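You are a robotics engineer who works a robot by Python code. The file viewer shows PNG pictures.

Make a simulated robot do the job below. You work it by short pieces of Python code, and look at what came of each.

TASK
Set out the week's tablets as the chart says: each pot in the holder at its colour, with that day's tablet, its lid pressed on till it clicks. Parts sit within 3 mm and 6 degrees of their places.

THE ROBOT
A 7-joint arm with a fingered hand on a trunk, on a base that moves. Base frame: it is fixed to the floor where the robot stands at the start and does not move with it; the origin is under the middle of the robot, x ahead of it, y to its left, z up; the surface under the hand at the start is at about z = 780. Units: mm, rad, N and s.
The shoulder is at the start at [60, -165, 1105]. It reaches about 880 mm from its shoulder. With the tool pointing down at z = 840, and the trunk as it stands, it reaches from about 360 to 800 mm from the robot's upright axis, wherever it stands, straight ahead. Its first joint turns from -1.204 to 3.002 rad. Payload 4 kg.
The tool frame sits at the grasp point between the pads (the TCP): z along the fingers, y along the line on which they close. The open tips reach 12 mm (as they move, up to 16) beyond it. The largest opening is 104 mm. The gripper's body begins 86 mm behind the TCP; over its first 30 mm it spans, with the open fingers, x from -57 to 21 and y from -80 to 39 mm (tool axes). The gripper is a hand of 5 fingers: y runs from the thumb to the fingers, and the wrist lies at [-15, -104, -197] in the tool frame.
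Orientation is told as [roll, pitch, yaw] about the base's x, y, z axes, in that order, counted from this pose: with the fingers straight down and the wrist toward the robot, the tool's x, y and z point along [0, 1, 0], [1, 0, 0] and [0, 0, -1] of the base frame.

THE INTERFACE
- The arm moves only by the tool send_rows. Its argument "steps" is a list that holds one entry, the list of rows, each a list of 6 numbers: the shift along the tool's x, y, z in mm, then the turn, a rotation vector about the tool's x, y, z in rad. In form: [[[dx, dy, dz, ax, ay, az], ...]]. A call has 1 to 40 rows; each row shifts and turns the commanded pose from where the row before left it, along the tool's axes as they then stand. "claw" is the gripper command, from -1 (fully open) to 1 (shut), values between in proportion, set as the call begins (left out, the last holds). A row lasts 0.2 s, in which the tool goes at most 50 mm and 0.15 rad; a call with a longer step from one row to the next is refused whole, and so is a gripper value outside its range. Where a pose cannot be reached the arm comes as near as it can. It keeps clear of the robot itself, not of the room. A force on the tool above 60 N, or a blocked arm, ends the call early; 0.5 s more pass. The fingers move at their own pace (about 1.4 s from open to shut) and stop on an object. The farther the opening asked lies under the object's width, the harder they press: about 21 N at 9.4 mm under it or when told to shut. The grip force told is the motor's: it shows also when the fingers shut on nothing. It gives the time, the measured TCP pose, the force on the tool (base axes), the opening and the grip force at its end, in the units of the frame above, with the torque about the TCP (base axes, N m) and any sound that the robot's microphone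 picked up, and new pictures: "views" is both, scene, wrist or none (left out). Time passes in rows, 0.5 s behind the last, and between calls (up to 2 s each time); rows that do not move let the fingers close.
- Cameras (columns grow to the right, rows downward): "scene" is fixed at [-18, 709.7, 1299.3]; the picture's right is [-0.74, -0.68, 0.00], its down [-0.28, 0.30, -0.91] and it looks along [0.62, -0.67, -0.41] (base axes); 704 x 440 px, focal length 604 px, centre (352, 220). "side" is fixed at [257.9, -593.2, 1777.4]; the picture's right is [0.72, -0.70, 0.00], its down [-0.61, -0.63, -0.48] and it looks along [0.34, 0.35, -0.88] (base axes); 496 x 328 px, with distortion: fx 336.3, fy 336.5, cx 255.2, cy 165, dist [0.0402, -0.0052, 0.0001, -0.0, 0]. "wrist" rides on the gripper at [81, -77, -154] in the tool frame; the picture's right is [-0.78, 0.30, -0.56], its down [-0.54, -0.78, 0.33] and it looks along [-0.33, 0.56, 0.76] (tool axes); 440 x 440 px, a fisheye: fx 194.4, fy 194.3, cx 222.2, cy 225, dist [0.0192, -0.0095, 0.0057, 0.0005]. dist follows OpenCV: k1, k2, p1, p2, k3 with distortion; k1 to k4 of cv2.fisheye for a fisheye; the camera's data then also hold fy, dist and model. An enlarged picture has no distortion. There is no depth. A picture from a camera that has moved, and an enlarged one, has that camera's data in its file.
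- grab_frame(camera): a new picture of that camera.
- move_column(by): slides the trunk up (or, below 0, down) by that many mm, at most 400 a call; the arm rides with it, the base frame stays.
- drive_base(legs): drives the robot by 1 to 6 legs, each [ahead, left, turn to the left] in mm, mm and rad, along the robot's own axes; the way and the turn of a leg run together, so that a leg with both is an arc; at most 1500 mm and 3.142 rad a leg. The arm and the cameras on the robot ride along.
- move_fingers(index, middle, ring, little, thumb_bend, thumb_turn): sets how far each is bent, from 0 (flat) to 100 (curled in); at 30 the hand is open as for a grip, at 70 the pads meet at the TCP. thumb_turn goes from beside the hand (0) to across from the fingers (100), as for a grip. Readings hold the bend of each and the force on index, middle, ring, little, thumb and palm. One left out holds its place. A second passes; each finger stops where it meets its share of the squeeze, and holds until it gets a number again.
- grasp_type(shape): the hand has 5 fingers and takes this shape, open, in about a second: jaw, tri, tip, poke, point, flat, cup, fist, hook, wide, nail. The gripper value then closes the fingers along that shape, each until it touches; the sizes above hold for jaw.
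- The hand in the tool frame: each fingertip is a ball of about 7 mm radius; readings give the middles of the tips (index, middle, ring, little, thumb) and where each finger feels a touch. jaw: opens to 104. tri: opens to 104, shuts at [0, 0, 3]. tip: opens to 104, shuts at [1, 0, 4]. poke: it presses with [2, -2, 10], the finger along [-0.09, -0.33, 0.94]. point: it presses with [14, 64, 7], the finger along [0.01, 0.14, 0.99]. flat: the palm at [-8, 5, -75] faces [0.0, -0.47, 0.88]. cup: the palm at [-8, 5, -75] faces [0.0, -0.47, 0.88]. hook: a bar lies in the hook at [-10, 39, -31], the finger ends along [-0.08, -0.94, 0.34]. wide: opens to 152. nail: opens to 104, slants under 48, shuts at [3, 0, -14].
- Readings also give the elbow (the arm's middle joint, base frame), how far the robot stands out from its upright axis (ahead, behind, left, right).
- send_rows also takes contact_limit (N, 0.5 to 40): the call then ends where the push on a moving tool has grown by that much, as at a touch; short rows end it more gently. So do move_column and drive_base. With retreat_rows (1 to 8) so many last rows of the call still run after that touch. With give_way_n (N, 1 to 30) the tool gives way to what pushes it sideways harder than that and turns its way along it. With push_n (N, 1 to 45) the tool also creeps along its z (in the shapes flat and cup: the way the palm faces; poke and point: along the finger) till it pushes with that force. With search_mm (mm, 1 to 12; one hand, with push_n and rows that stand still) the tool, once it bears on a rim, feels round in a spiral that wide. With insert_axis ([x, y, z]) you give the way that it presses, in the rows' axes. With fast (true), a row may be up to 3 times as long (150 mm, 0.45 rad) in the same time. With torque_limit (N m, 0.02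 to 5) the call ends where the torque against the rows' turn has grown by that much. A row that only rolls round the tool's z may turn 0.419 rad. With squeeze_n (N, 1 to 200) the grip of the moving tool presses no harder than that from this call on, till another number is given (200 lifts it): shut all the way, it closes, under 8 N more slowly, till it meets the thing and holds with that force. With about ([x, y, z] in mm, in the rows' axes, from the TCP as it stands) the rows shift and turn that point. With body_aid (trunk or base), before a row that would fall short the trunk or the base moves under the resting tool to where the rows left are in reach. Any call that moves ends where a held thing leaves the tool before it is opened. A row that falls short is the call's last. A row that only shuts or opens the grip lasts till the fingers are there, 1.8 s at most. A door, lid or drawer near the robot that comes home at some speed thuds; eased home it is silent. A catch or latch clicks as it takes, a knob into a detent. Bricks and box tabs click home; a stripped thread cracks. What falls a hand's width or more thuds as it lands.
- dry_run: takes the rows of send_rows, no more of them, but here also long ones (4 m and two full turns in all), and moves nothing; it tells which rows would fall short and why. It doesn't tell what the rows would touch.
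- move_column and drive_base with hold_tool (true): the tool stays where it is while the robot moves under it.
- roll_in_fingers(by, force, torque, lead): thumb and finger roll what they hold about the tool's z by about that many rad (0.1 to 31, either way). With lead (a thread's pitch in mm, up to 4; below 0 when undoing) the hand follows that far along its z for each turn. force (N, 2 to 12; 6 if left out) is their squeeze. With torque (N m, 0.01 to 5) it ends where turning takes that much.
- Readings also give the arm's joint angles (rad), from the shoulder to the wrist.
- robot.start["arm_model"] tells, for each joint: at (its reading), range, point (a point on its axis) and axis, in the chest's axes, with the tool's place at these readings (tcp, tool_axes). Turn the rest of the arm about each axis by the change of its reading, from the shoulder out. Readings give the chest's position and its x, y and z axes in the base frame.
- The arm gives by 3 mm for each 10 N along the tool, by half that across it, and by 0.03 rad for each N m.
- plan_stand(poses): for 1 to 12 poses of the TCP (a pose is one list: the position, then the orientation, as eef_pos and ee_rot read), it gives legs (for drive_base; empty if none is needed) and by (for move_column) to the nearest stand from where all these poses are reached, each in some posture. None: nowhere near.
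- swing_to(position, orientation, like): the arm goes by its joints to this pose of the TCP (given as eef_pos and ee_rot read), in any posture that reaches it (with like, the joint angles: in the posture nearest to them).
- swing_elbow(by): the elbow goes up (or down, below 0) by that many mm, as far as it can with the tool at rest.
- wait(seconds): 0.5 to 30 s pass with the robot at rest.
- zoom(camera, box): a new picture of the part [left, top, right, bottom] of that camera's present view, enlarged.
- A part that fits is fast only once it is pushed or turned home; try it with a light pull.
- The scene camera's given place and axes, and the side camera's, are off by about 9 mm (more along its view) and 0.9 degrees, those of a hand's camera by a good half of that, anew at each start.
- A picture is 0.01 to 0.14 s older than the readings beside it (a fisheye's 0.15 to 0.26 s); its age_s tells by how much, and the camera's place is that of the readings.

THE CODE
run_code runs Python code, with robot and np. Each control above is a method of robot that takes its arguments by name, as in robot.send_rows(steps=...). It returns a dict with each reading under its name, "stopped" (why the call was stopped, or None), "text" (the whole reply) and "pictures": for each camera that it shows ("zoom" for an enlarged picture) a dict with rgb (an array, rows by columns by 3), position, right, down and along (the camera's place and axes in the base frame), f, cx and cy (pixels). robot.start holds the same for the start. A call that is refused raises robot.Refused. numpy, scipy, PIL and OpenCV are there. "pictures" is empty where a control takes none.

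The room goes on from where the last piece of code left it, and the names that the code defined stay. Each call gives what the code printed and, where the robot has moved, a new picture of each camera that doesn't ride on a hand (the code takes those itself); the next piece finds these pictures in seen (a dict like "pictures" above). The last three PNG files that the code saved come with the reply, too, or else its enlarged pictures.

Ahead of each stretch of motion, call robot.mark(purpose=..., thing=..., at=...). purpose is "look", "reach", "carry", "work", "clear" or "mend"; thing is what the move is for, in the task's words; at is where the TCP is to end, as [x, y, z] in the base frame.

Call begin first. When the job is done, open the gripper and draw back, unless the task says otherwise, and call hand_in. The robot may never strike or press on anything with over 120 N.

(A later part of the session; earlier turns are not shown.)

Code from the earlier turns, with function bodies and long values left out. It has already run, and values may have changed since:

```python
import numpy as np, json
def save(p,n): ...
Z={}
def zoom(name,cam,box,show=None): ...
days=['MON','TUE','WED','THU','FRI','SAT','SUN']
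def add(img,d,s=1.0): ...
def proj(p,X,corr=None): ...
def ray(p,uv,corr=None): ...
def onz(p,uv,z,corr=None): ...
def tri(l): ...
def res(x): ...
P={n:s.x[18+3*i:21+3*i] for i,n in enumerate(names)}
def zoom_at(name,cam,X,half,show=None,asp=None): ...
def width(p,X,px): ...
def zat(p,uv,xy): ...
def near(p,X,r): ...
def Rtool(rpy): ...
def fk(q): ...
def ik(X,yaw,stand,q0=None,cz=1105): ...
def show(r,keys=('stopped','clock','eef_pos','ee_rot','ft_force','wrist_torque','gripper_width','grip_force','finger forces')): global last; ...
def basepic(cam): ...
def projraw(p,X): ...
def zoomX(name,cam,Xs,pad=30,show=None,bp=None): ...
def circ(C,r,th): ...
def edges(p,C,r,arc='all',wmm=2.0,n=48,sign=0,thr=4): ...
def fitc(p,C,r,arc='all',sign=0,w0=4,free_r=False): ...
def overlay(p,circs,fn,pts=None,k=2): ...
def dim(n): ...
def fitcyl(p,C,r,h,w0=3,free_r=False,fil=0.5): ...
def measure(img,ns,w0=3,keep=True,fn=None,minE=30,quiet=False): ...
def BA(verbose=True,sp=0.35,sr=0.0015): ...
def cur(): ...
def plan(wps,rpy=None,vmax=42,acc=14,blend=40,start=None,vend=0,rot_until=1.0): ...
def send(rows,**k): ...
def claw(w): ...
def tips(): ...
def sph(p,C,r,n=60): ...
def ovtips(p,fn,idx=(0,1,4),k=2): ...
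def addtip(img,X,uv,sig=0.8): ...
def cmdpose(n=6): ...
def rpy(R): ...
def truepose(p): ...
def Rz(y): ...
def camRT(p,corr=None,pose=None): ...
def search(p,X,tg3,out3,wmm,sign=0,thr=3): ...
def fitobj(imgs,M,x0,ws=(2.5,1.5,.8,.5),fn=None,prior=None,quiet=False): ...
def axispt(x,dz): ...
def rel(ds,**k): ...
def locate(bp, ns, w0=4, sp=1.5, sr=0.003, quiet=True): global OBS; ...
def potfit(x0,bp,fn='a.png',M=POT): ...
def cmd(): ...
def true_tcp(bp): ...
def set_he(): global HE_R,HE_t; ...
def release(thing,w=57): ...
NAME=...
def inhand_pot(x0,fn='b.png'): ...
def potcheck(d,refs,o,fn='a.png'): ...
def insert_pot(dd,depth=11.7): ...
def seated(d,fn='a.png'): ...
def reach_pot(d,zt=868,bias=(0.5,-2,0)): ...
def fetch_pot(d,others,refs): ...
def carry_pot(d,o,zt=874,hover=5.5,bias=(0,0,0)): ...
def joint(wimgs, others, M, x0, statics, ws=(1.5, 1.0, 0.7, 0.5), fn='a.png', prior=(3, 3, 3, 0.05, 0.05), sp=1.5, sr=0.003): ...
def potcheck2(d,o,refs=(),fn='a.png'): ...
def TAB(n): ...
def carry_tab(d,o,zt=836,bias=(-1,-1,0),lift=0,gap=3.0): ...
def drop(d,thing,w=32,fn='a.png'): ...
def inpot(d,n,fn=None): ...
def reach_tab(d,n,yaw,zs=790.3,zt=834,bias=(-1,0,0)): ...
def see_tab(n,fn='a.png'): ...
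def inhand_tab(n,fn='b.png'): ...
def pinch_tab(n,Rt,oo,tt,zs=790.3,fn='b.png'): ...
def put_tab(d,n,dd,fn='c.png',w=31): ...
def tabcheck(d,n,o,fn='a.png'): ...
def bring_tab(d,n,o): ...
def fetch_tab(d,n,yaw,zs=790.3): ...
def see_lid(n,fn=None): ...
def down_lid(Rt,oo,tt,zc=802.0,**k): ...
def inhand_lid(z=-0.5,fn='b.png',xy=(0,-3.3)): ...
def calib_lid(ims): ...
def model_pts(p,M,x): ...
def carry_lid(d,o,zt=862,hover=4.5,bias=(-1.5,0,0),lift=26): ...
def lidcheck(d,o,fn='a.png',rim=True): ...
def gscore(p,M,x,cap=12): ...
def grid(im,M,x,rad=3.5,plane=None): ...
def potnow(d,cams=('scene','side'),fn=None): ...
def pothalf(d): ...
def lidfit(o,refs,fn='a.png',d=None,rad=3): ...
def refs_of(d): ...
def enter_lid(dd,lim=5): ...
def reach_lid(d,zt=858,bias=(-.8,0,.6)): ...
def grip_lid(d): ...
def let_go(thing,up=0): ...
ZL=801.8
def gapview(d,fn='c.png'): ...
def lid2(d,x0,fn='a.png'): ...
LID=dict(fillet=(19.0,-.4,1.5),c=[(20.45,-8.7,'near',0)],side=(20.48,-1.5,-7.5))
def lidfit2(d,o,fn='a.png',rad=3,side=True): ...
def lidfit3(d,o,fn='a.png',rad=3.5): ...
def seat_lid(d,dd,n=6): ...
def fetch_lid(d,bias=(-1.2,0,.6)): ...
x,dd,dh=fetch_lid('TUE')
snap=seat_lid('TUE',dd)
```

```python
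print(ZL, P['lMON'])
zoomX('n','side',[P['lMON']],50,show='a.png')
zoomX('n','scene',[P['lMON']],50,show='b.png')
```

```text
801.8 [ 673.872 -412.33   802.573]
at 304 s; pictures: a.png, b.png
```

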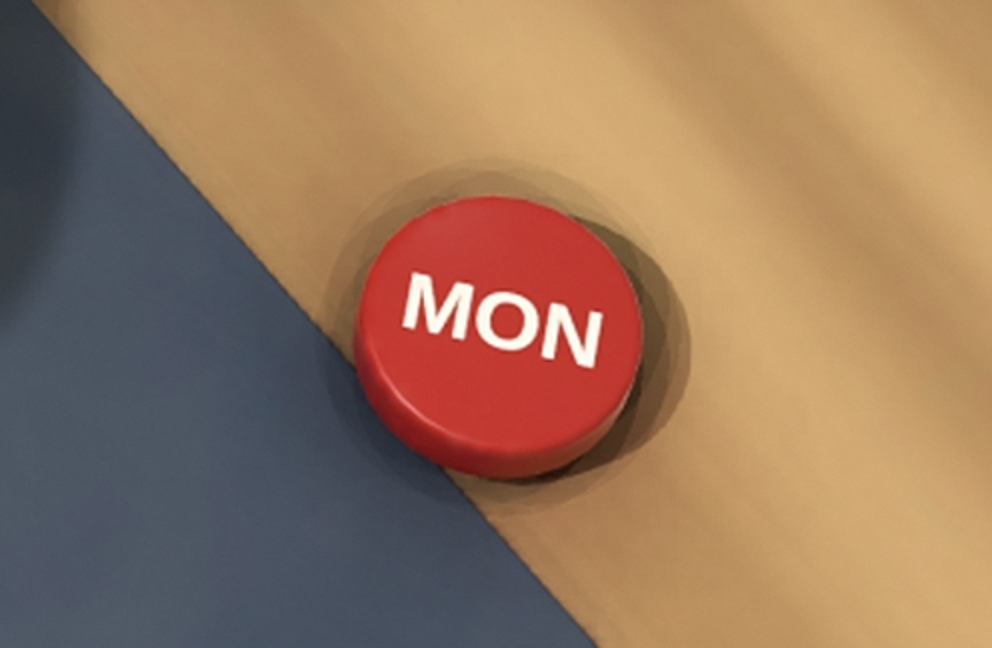

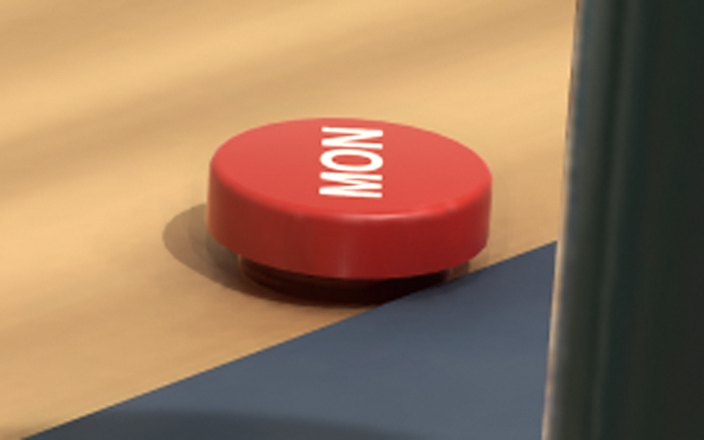

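```python
ZL=802.2
let_go('orange Tuesday lid',7)
x,dd,dh=fetch_lid('MON')
print(dd,dh)
```

```text
{'stopped': None, 'clock': 304.9, 'eef_pos': [734.1, 30.9, 828.3], 'ee_rot': [-0.001, 0.0, -0.123], 'ft_force': [1.0, 0.1, -0.9], 'wrist_torque': [0.04, 0.02, -0.02], 'gripper_width': 50.7, 'grip_force': 0.1, 'finger forces': [0.1, 0.1, 0.0, 0.1, 0.0, 0.1]}
    ['mean force: [0.14, 0.1, 1.37]', "joints allow a turn about the tool's z of: [1.745, -4.014]"]
17 every row is in reach
{'stopped': None, 'clock': 308.8, 'eef_pos': [676.3, -414.5, 803.3], 'ee_rot': [0.003, -0.001, -0.345], 'ft_force': [-0.2, 0.7, 0.2], 'wrist_torque': [0.03, 0.01, 0.03], 'gripper_width': 56.2, 'grip_force': 0.1, 'finger forces': [0.0, 0.0, 0.1, 0.0, 0.0, 0.0]}
    ["joints allow a turn about the tool's z of: [2.793, 0.0]"]
aim [ 675.021 -413.187  802.8  ]
MON moved [0.03 0.03 0.  ] off hole [0.23 0.53] 12.0
view ['lMON'] [-0.08 -0.32  0.18] [-0.3  0.  -0.1] cost 0.0
w439 lMON [-0.01  0.17] 20.49 47 0.05 
true [ 677.3 -413.9  802. ] [   1.   -2. -347.] lid in hand [ 0.5 -3.8 -0.6]
correction [-1.1  0.9  0.2]
{'stopped': None, 'clock': 310.3, 'eef_pos': [676.3, -414.5, 803.5], 'ee_rot': [0.003, -0.001, -0.345], 'ft_force': [-1.0, 0.4, 0.4], 'wrist_torque': [-0.01, 0.02, 0.0], 'gripper_width': 33.5, 'grip_force': 11.0, 'finger forces': [5.2, 4.1, 0.0, 0.0, 9.5, 0.0]}
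    ['mean force: [-0.08, -0.21, 0.33]', 'touch: [[7.1, 18.4, 3.5], [-5.4, 17.1, 3.8], -, -, [0.5, -21.2, 3.5]]', "joints allow a turn about the tool's z of: [2.793, 0.0]"]
fit ['w440'] [ 674.7  -412.24  802.02] tilt [-0. 24.] n 57 / 67 med 0.066
in hand [ 0.4 -2.9  0.1]
19 every row is in reach
{'stopped': None, 'clock': 314.3, 'eef_pos': [742.0, 80.6, 841.2], 'ee_rot': [0.003, 0.0, -0.121], 'ft_force': [0.1, 0.5, -0.3], 'wrist_torque': [-0.04, 0.01, 0.01], 'gripper_width': 31.5, 'grip_force': 15.7, 'finger forces': [7.7, 6.1, 0.0, 0.0, 14.2, 0.1]}
    ['touch: [[7.7, 18.0, 4.3], [-6.6, 16.2, 4.2], -, -, [1.0, -21.0, 3.5]]', "joints allow a turn about the tool's z of: [1.745, -4.014]"]
aim [741.361  80.44  840.055]
{'clock': 314.8, 'eef_pos': [741.8, 80.9, 841.3]}
    ['mean force: [-0.12, 0.17, 0.19]', 'touch: [[7.5, 17.9, 5.8], [-6.8, 16.7, 3.7], -, -, [0.8, -22.3, 3.2]]']
  side+scene: plug - mouth [ 0.28 -0.23  2.75] shift -2.75 score 9.7
joint [740.5   81.94 838.96] tilt [-39.   9.] n 145 / 172 static 27 / 27 med 0.053 view [-1.3  0.2  1.5] [-0.1  0.3 -0. ]
  true-cmd [0.09 1.32 0.87] plug bottom - mouth [ 0.41 -0.31  2.69] in hand [-0.1 -1.6  2.2]
[ 0.406 -0.31   2.691] [0.095 1.321 0.874]
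at 315 s; pictures: scene, side, b.png, a.png
```

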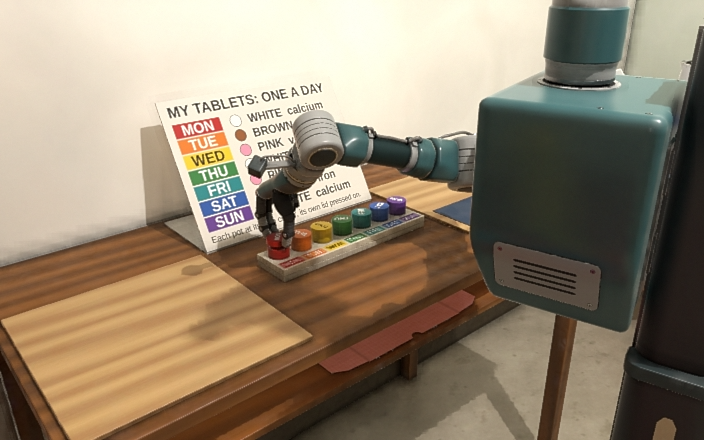

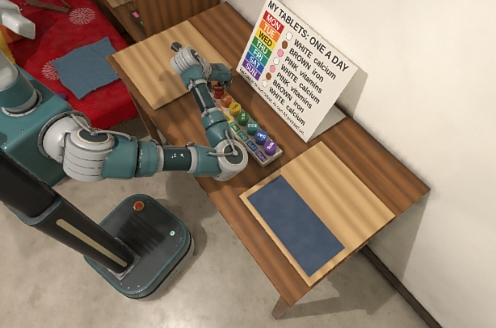

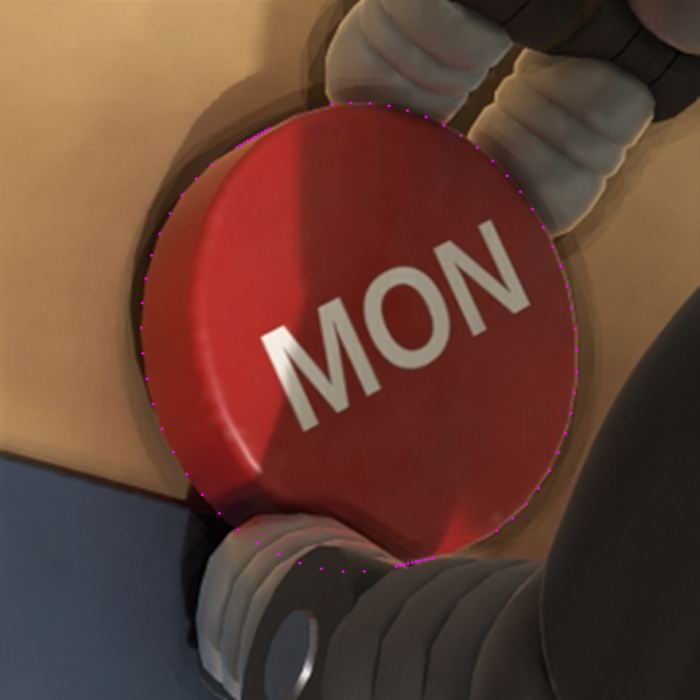

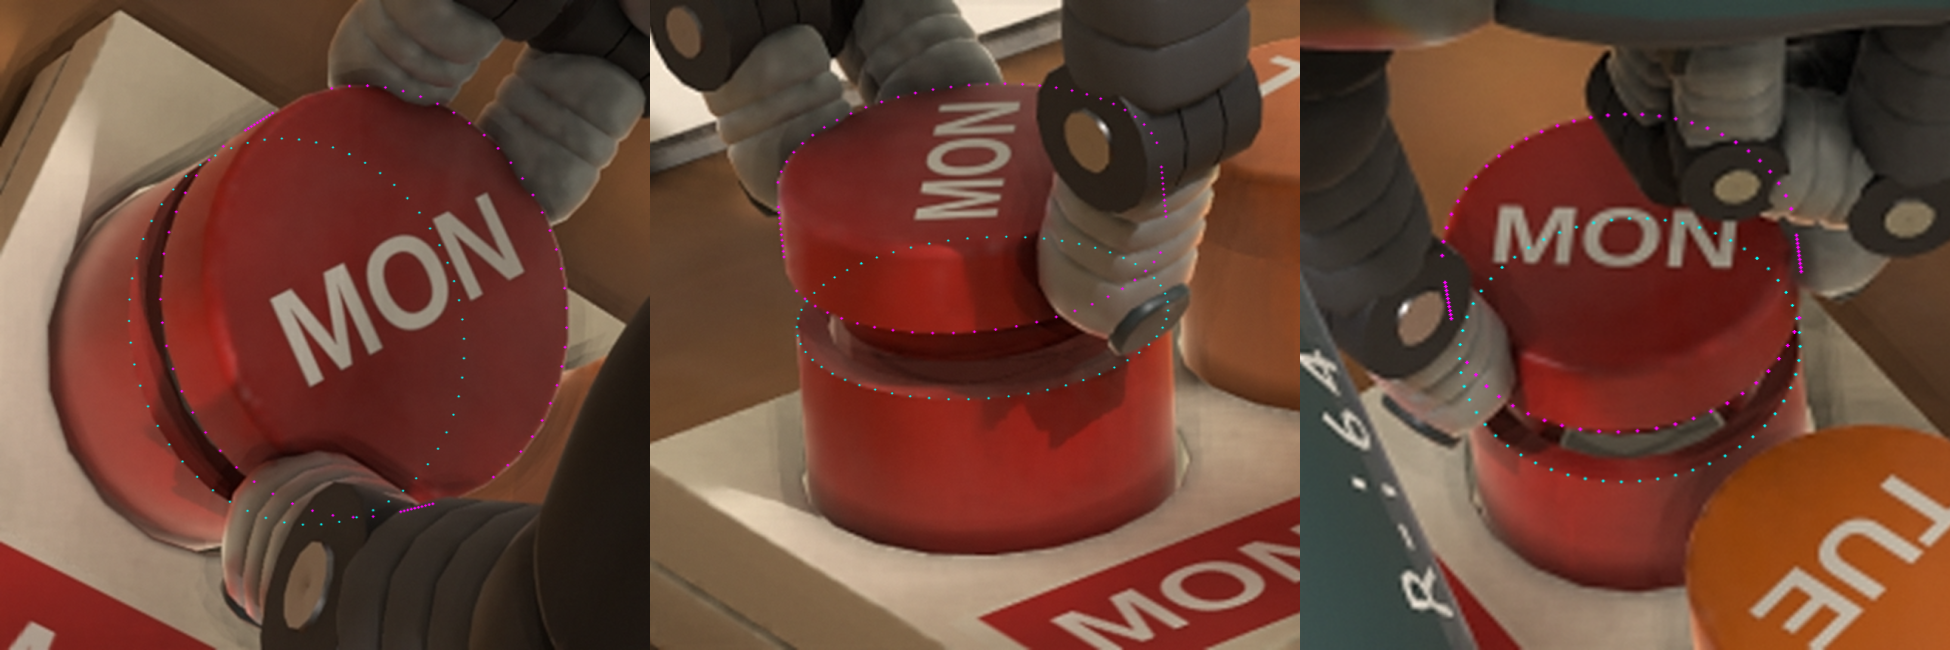

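```python
snap=seat_lid('MON',dd); print('snap',snap)
gapview('MON')
```

```text
{'stopped': "stopped in row 8: the force on the tool changed by as much as was asked; the commanded pose now lies on the row's line, as far along as the tool got", 'clock': 317.1, 'eef_pos': [740.9, 81.3, 832.6], 'ee_rot': [0.005, 0.0, -0.121], 'ft_force': [-0.2, 0.0, 3.0], 'wrist_torque': [0.0, -0.02, 0.03], 'gripper_width': 31.1, 'grip_force': 15.6, 'finger forces': [8.9, 6.4, 0.1, 0.0, 15.5, 0.0]}
    ['touch: [[6.9, 18.6, 3.8], [-7.1, 16.8, 3.9], -, -, [-0.4, -21.0, 2.9]]', "joints allow a turn about the tool's z of: [1.745, -4.014]"]
went 8.7 expected 7.1
gap 1.3
{'stopped': None, 'clock': 318.6, 'eef_pos': [742.8, 80.8, 829.5], 'ee_rot': [0.008, -0.007, -0.122], 'ft_force': [-3.2, -1.5, 14.5], 'wrist_torque': [0.03, 0.07, -0.02], 'gripper_width': 31.9, 'grip_force': 16.2, 'finger forces': [9.1, 7.6, 0.0, 0.0, 18.6, 0.1]}
    ['touch: [[6.5, 17.5, 4.7], [-7.2, 16.3, 4.0], -, -, [0.6, -21.0, 2.2]]', "joints allow a turn about the tool's z of: [1.745, -4.014]", 'heard: snap']
snap True
snap True
MON lid over rim [0.3  0.2  0.29] tilt [-8.  6.]
at 319 s; pictures: scene, side, b.png, c.png
```

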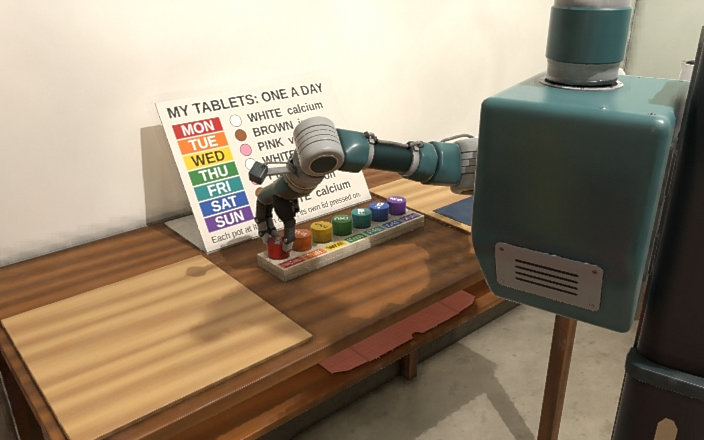

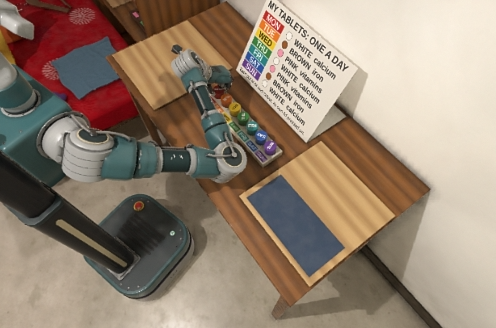

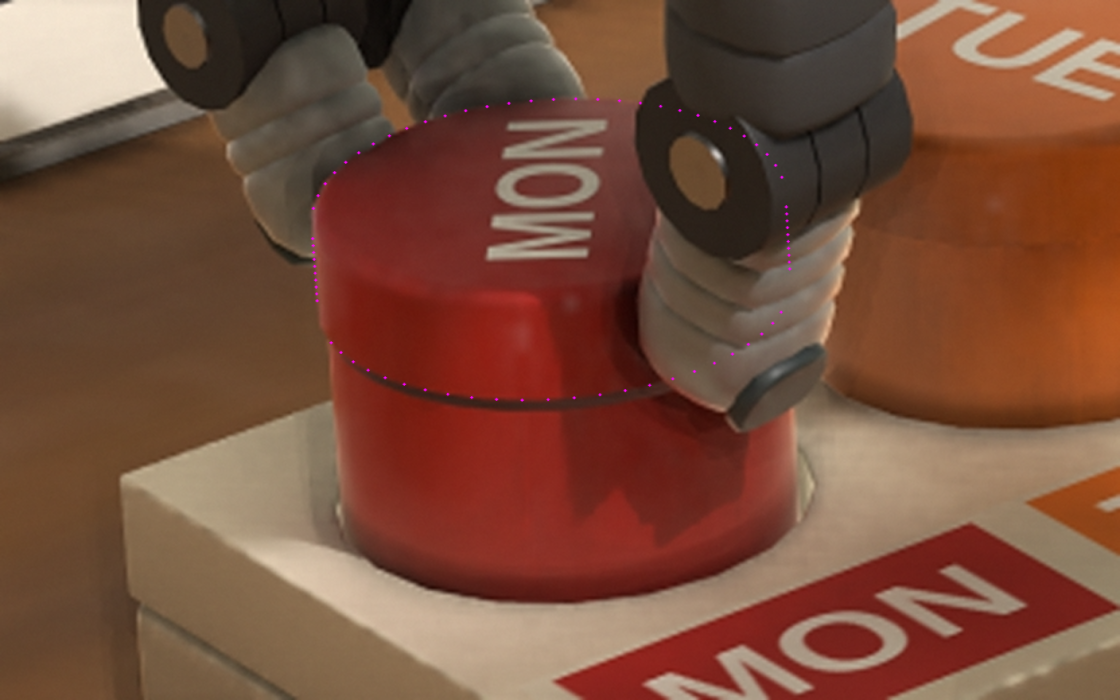

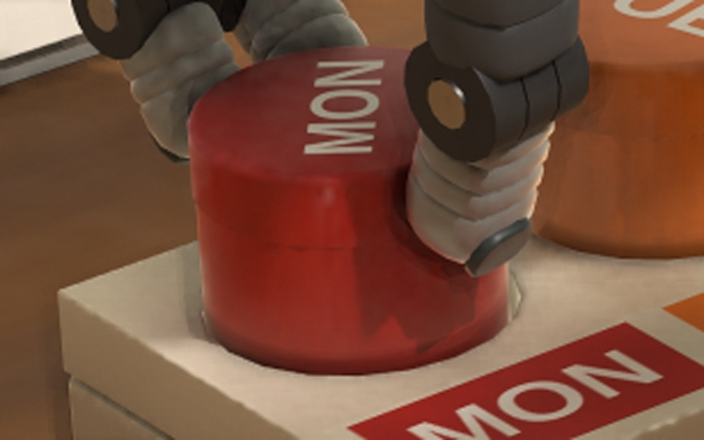

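```python
let_go('red Monday lid',7)
st=cmd(); p0=st[0]
end=[610.,50.,950.]
rows=plan([[p0[0],p0[1],885],end],-0.12,blend=[22],start=st,acc=10)+[[0]*6]
dr=robot.dry_run(steps=[rows])['text']; print(len(rows),dr.split('\n')[0]); assert dr.startswith('every row is in reach')
robot.mark(purpose='clear',thing='holder with the closed pots',at=end)
r=send(rows,claw=-1)
zoomX('n','scene',[P['hMON'],P['hSUN']],40,show='a.png')
zoomX('n','side',[P['hMON'],P['hSUN']],40,show='b.png')
```

```text
{'stopped': None, 'clock': 319.7, 'eef_pos': [742.4, 80.6, 830.8], 'ee_rot': [0.004, 0.0, -0.124], 'ft_force': [0.7, -0.1, 0.1], 'wrist_torque': [0.01, 0.04, 0.02], 'gripper_width': 49.4, 'grip_force': 0.1, 'finger forces': [0.0, 0.0, 0.0, 0.0, 0.1, 0.1]}
    ['mean force: [-0.15, 0.19, 1.41]', "joints allow a turn about the tool's z of: [1.745, -4.014]"]
10 every row is in reach
{'stopped': None, 'clock': 322.0, 'eef_pos': [608.6, 48.8, 951.9], 'ee_rot': [0.002, 0.0, -0.122], 'ft_force': [0.7, -0.1, 0.0], 'wrist_torque': [-0.01, -0.03, -0.02], 'gripper_width': 95.3, 'grip_force': 0.0, 'finger forces': [0.0, 0.0, 0.1, 0.0, 0.0, 0.0]}
    ["joints allow a turn about the tool's z of: [1.745, -4.538]"]
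at 323 s; pictures: scene, side, a.png, b.png
```

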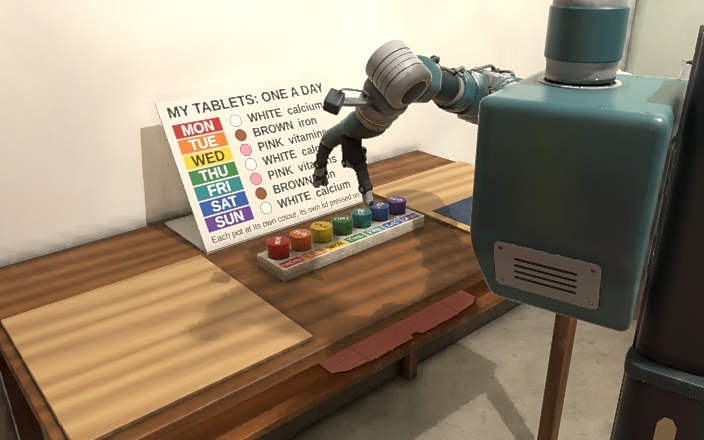

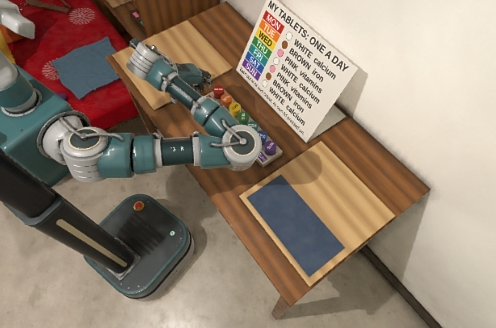

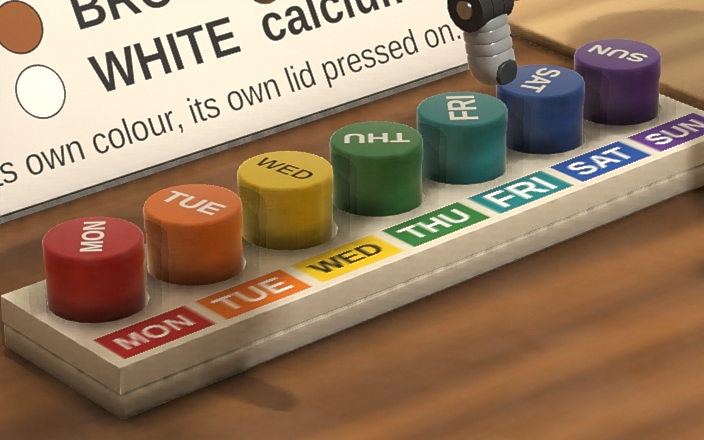

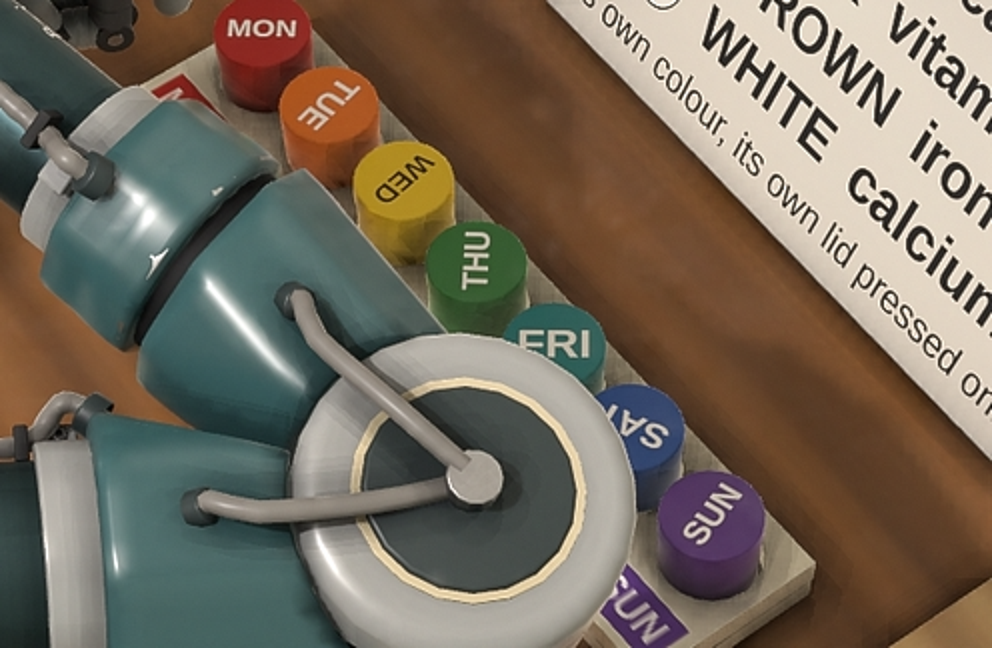

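```python
from PIL import Image
tiles=[]
for d in days:
    x0=np.r_[P['q'+d][:2],830.7,0,0]
    im='f'+d
    zoomX(im,'scene',[x0[:3],x0[:3]-[0,0,25]],22)
    x=fitobj([im],LID,x0,ws=(1.5,.8,.5),prior=[2,2,1,.03,.03],fn='t.png')
    print(d,'lid - hole',(x[:2]-P['h'+d][:2]).round(1),'z',x[2].round(1),'tilt deg',np.degrees(np.hypot(*x[3:5])).round(1))
    t=Image.open('t.png').convert('RGB'); t.thumbnail((480,400)); tiles.append(t.copy())
w,h=tiles[0].size
M=Image.new('RGB',(w*4,h*2))
for i,t in enumerate(tiles): M.paste(t,((i%4)*w,(i//4)*h))
M.save('a.png')
```

```text
fit ['fMON'] [741.05  81.16 830.5 ] tilt [-3. -1.] n 53 / 53 med 0.026
MON lid - hole [1.3 0. ] z 830.5 tilt deg 0.2
fit ['fTUE'] [731.21  34.96 832.39] tilt [-3. -1.] n 54 / 54 med 0.039
TUE lid - hole [-2.8  3.4] z 832.4 tilt deg 0.2
fit ['fWED'] [728.7  -16.63 831.25] tilt [-2. -5.] n 56 / 56 med 0.027
WED lid - hole [0.4 1.4] z 831.3 tilt deg 0.3
fit ['fTHU'] [725.37 -70.45 829.1 ] tilt [ 6. -9.] n 53 / 55 med 0.046
THU lid - hole [ 2.8 -2.8] z 829.1 tilt deg 0.6
fit ['fFRI'] [ 715.56 -115.77  831.81] tilt [-6. -2.] n 53 / 53 med 0.033
FRI lid - hole [-1.3  1.5] z 831.8 tilt deg 0.3
fit ['fSAT'] [ 711.89 -166.22  830.72] tilt [-10.  -1.] n 46 / 47 med 0.021
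SAT lid - hole [0.7 0.7] z 830.7 tilt deg 0.6
fit ['fSUN'] [ 706.76 -216.96  829.87] tilt [-10.  -7.] n 51 / 51 med 0.034
SUN lid - hole [ 1.2 -0.3] z 829.9 tilt deg 0.7
at 335 s; pictures: t.png, a.png
```

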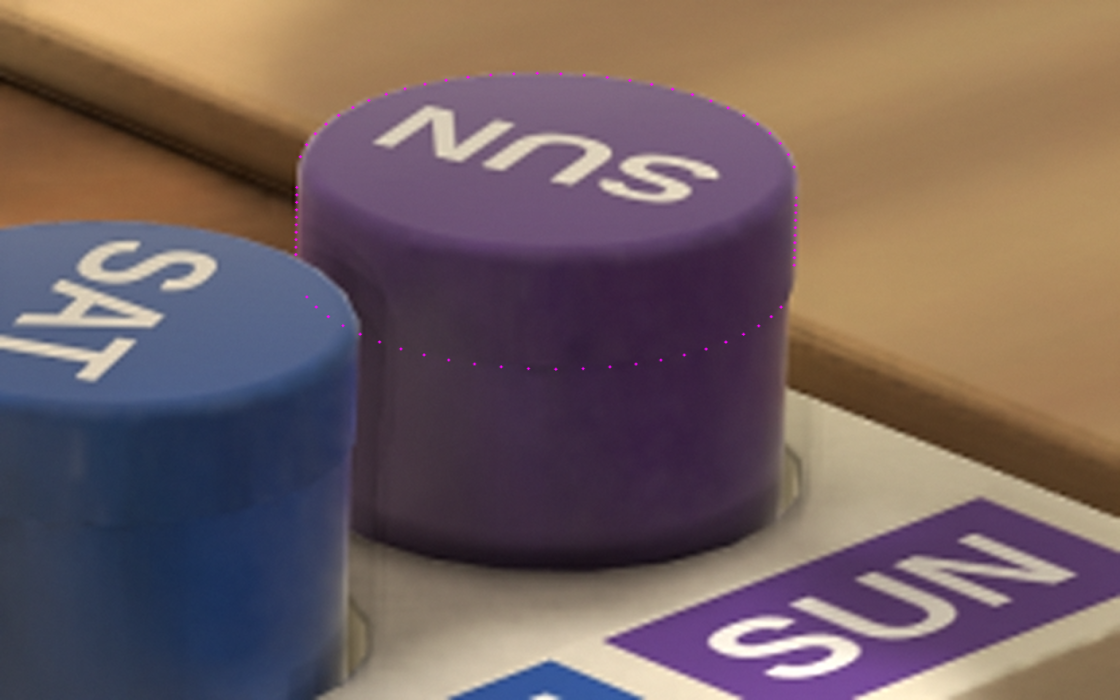

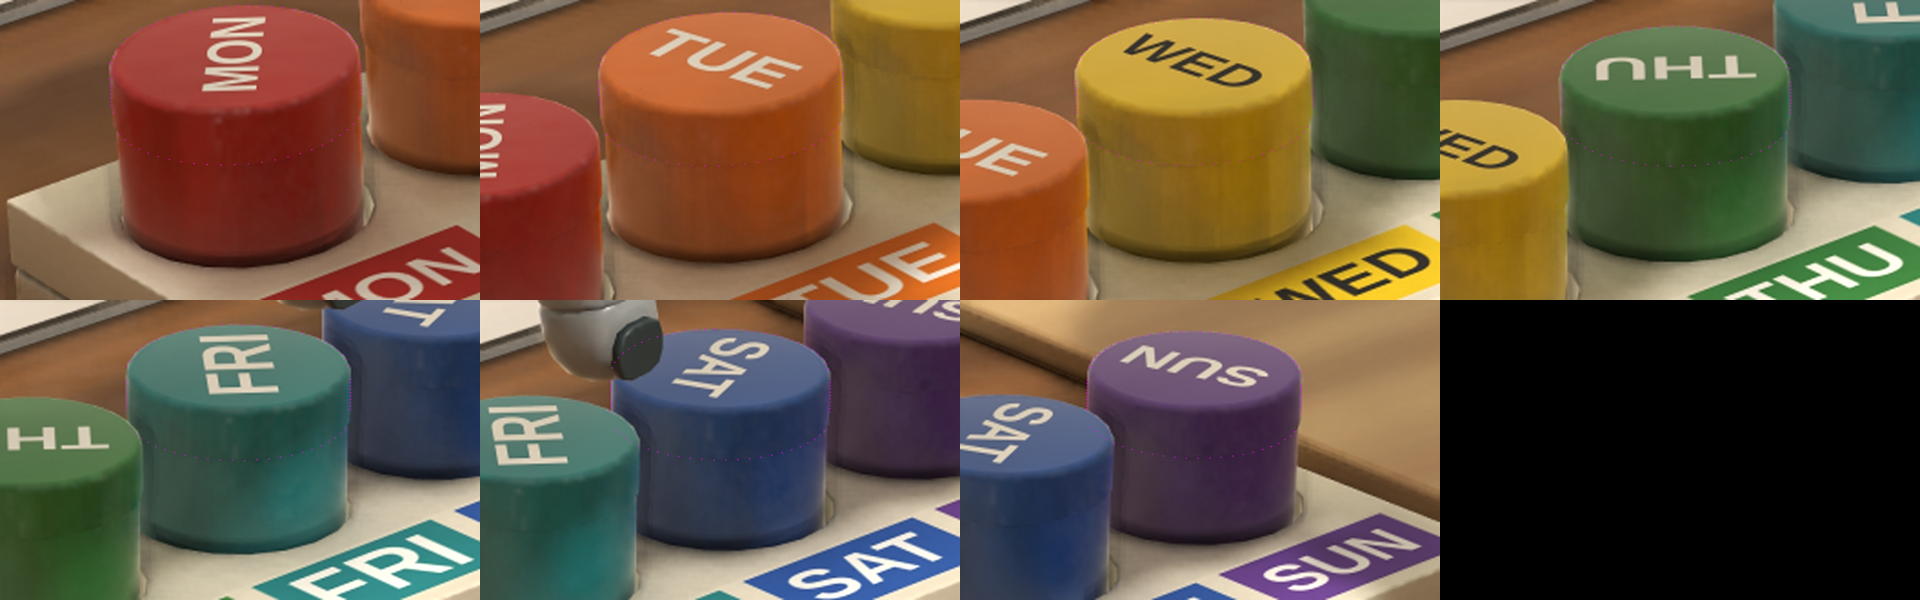

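```python
for d in days:
    x0=np.r_[P['q'+d][:2],830.7,0,0]
    zoomX('g'+d,'side',[x0[:3],x0[:3]-[0,0,25]],22)
    x=fitobj(['f'+d,'g'+d],LID,x0,ws=(1.2,.8,.5),prior=[2,2,1,.03,.03],quiet=True)
    print(d,'lid - hole',(x[:2]-P['h'+d][:2]).round(1),'z',x[2].round(1),'tilt deg',np.degrees(np.hypot(*x[3:5])).round(1))
```

```text
MON lid - hole [0.7 0.5] z 830.8 tilt deg 0.6
TUE lid - hole [-0.4  1.2] z 830.9 tilt deg 0.3
WED lid - hole [0.9 0.9] z 830.9 tilt deg 0.4
THU lid - hole [0.  0.3] z 830.9 tilt deg 0.5
FRI lid - hole [ 0.2 -0.1] z 830.8 tilt deg 0.6
SAT lid - hole [0.6 0.8] z 830.8 tilt deg 0.7
SUN lid - hole [-0.   1.3] z 830.5 tilt deg 1.3
at 342 s; pictures: 1343_zoom.png, 1345_zoom.png, 1347_zoom.png
```

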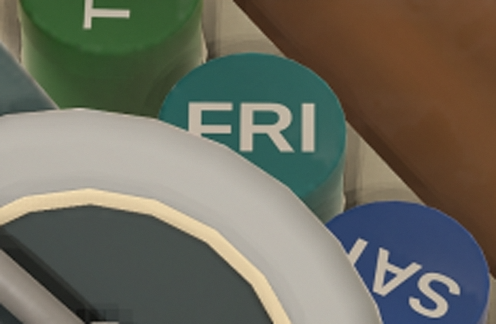

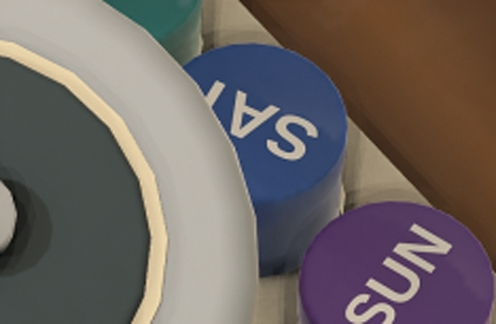

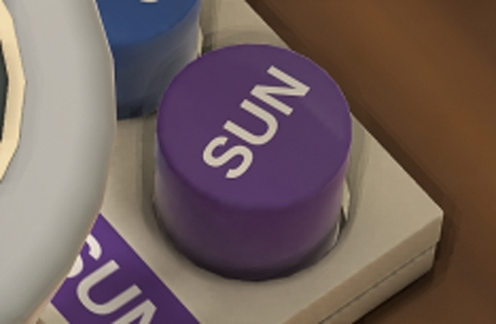

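Request:
hand_in()

```text
Handed in.
```

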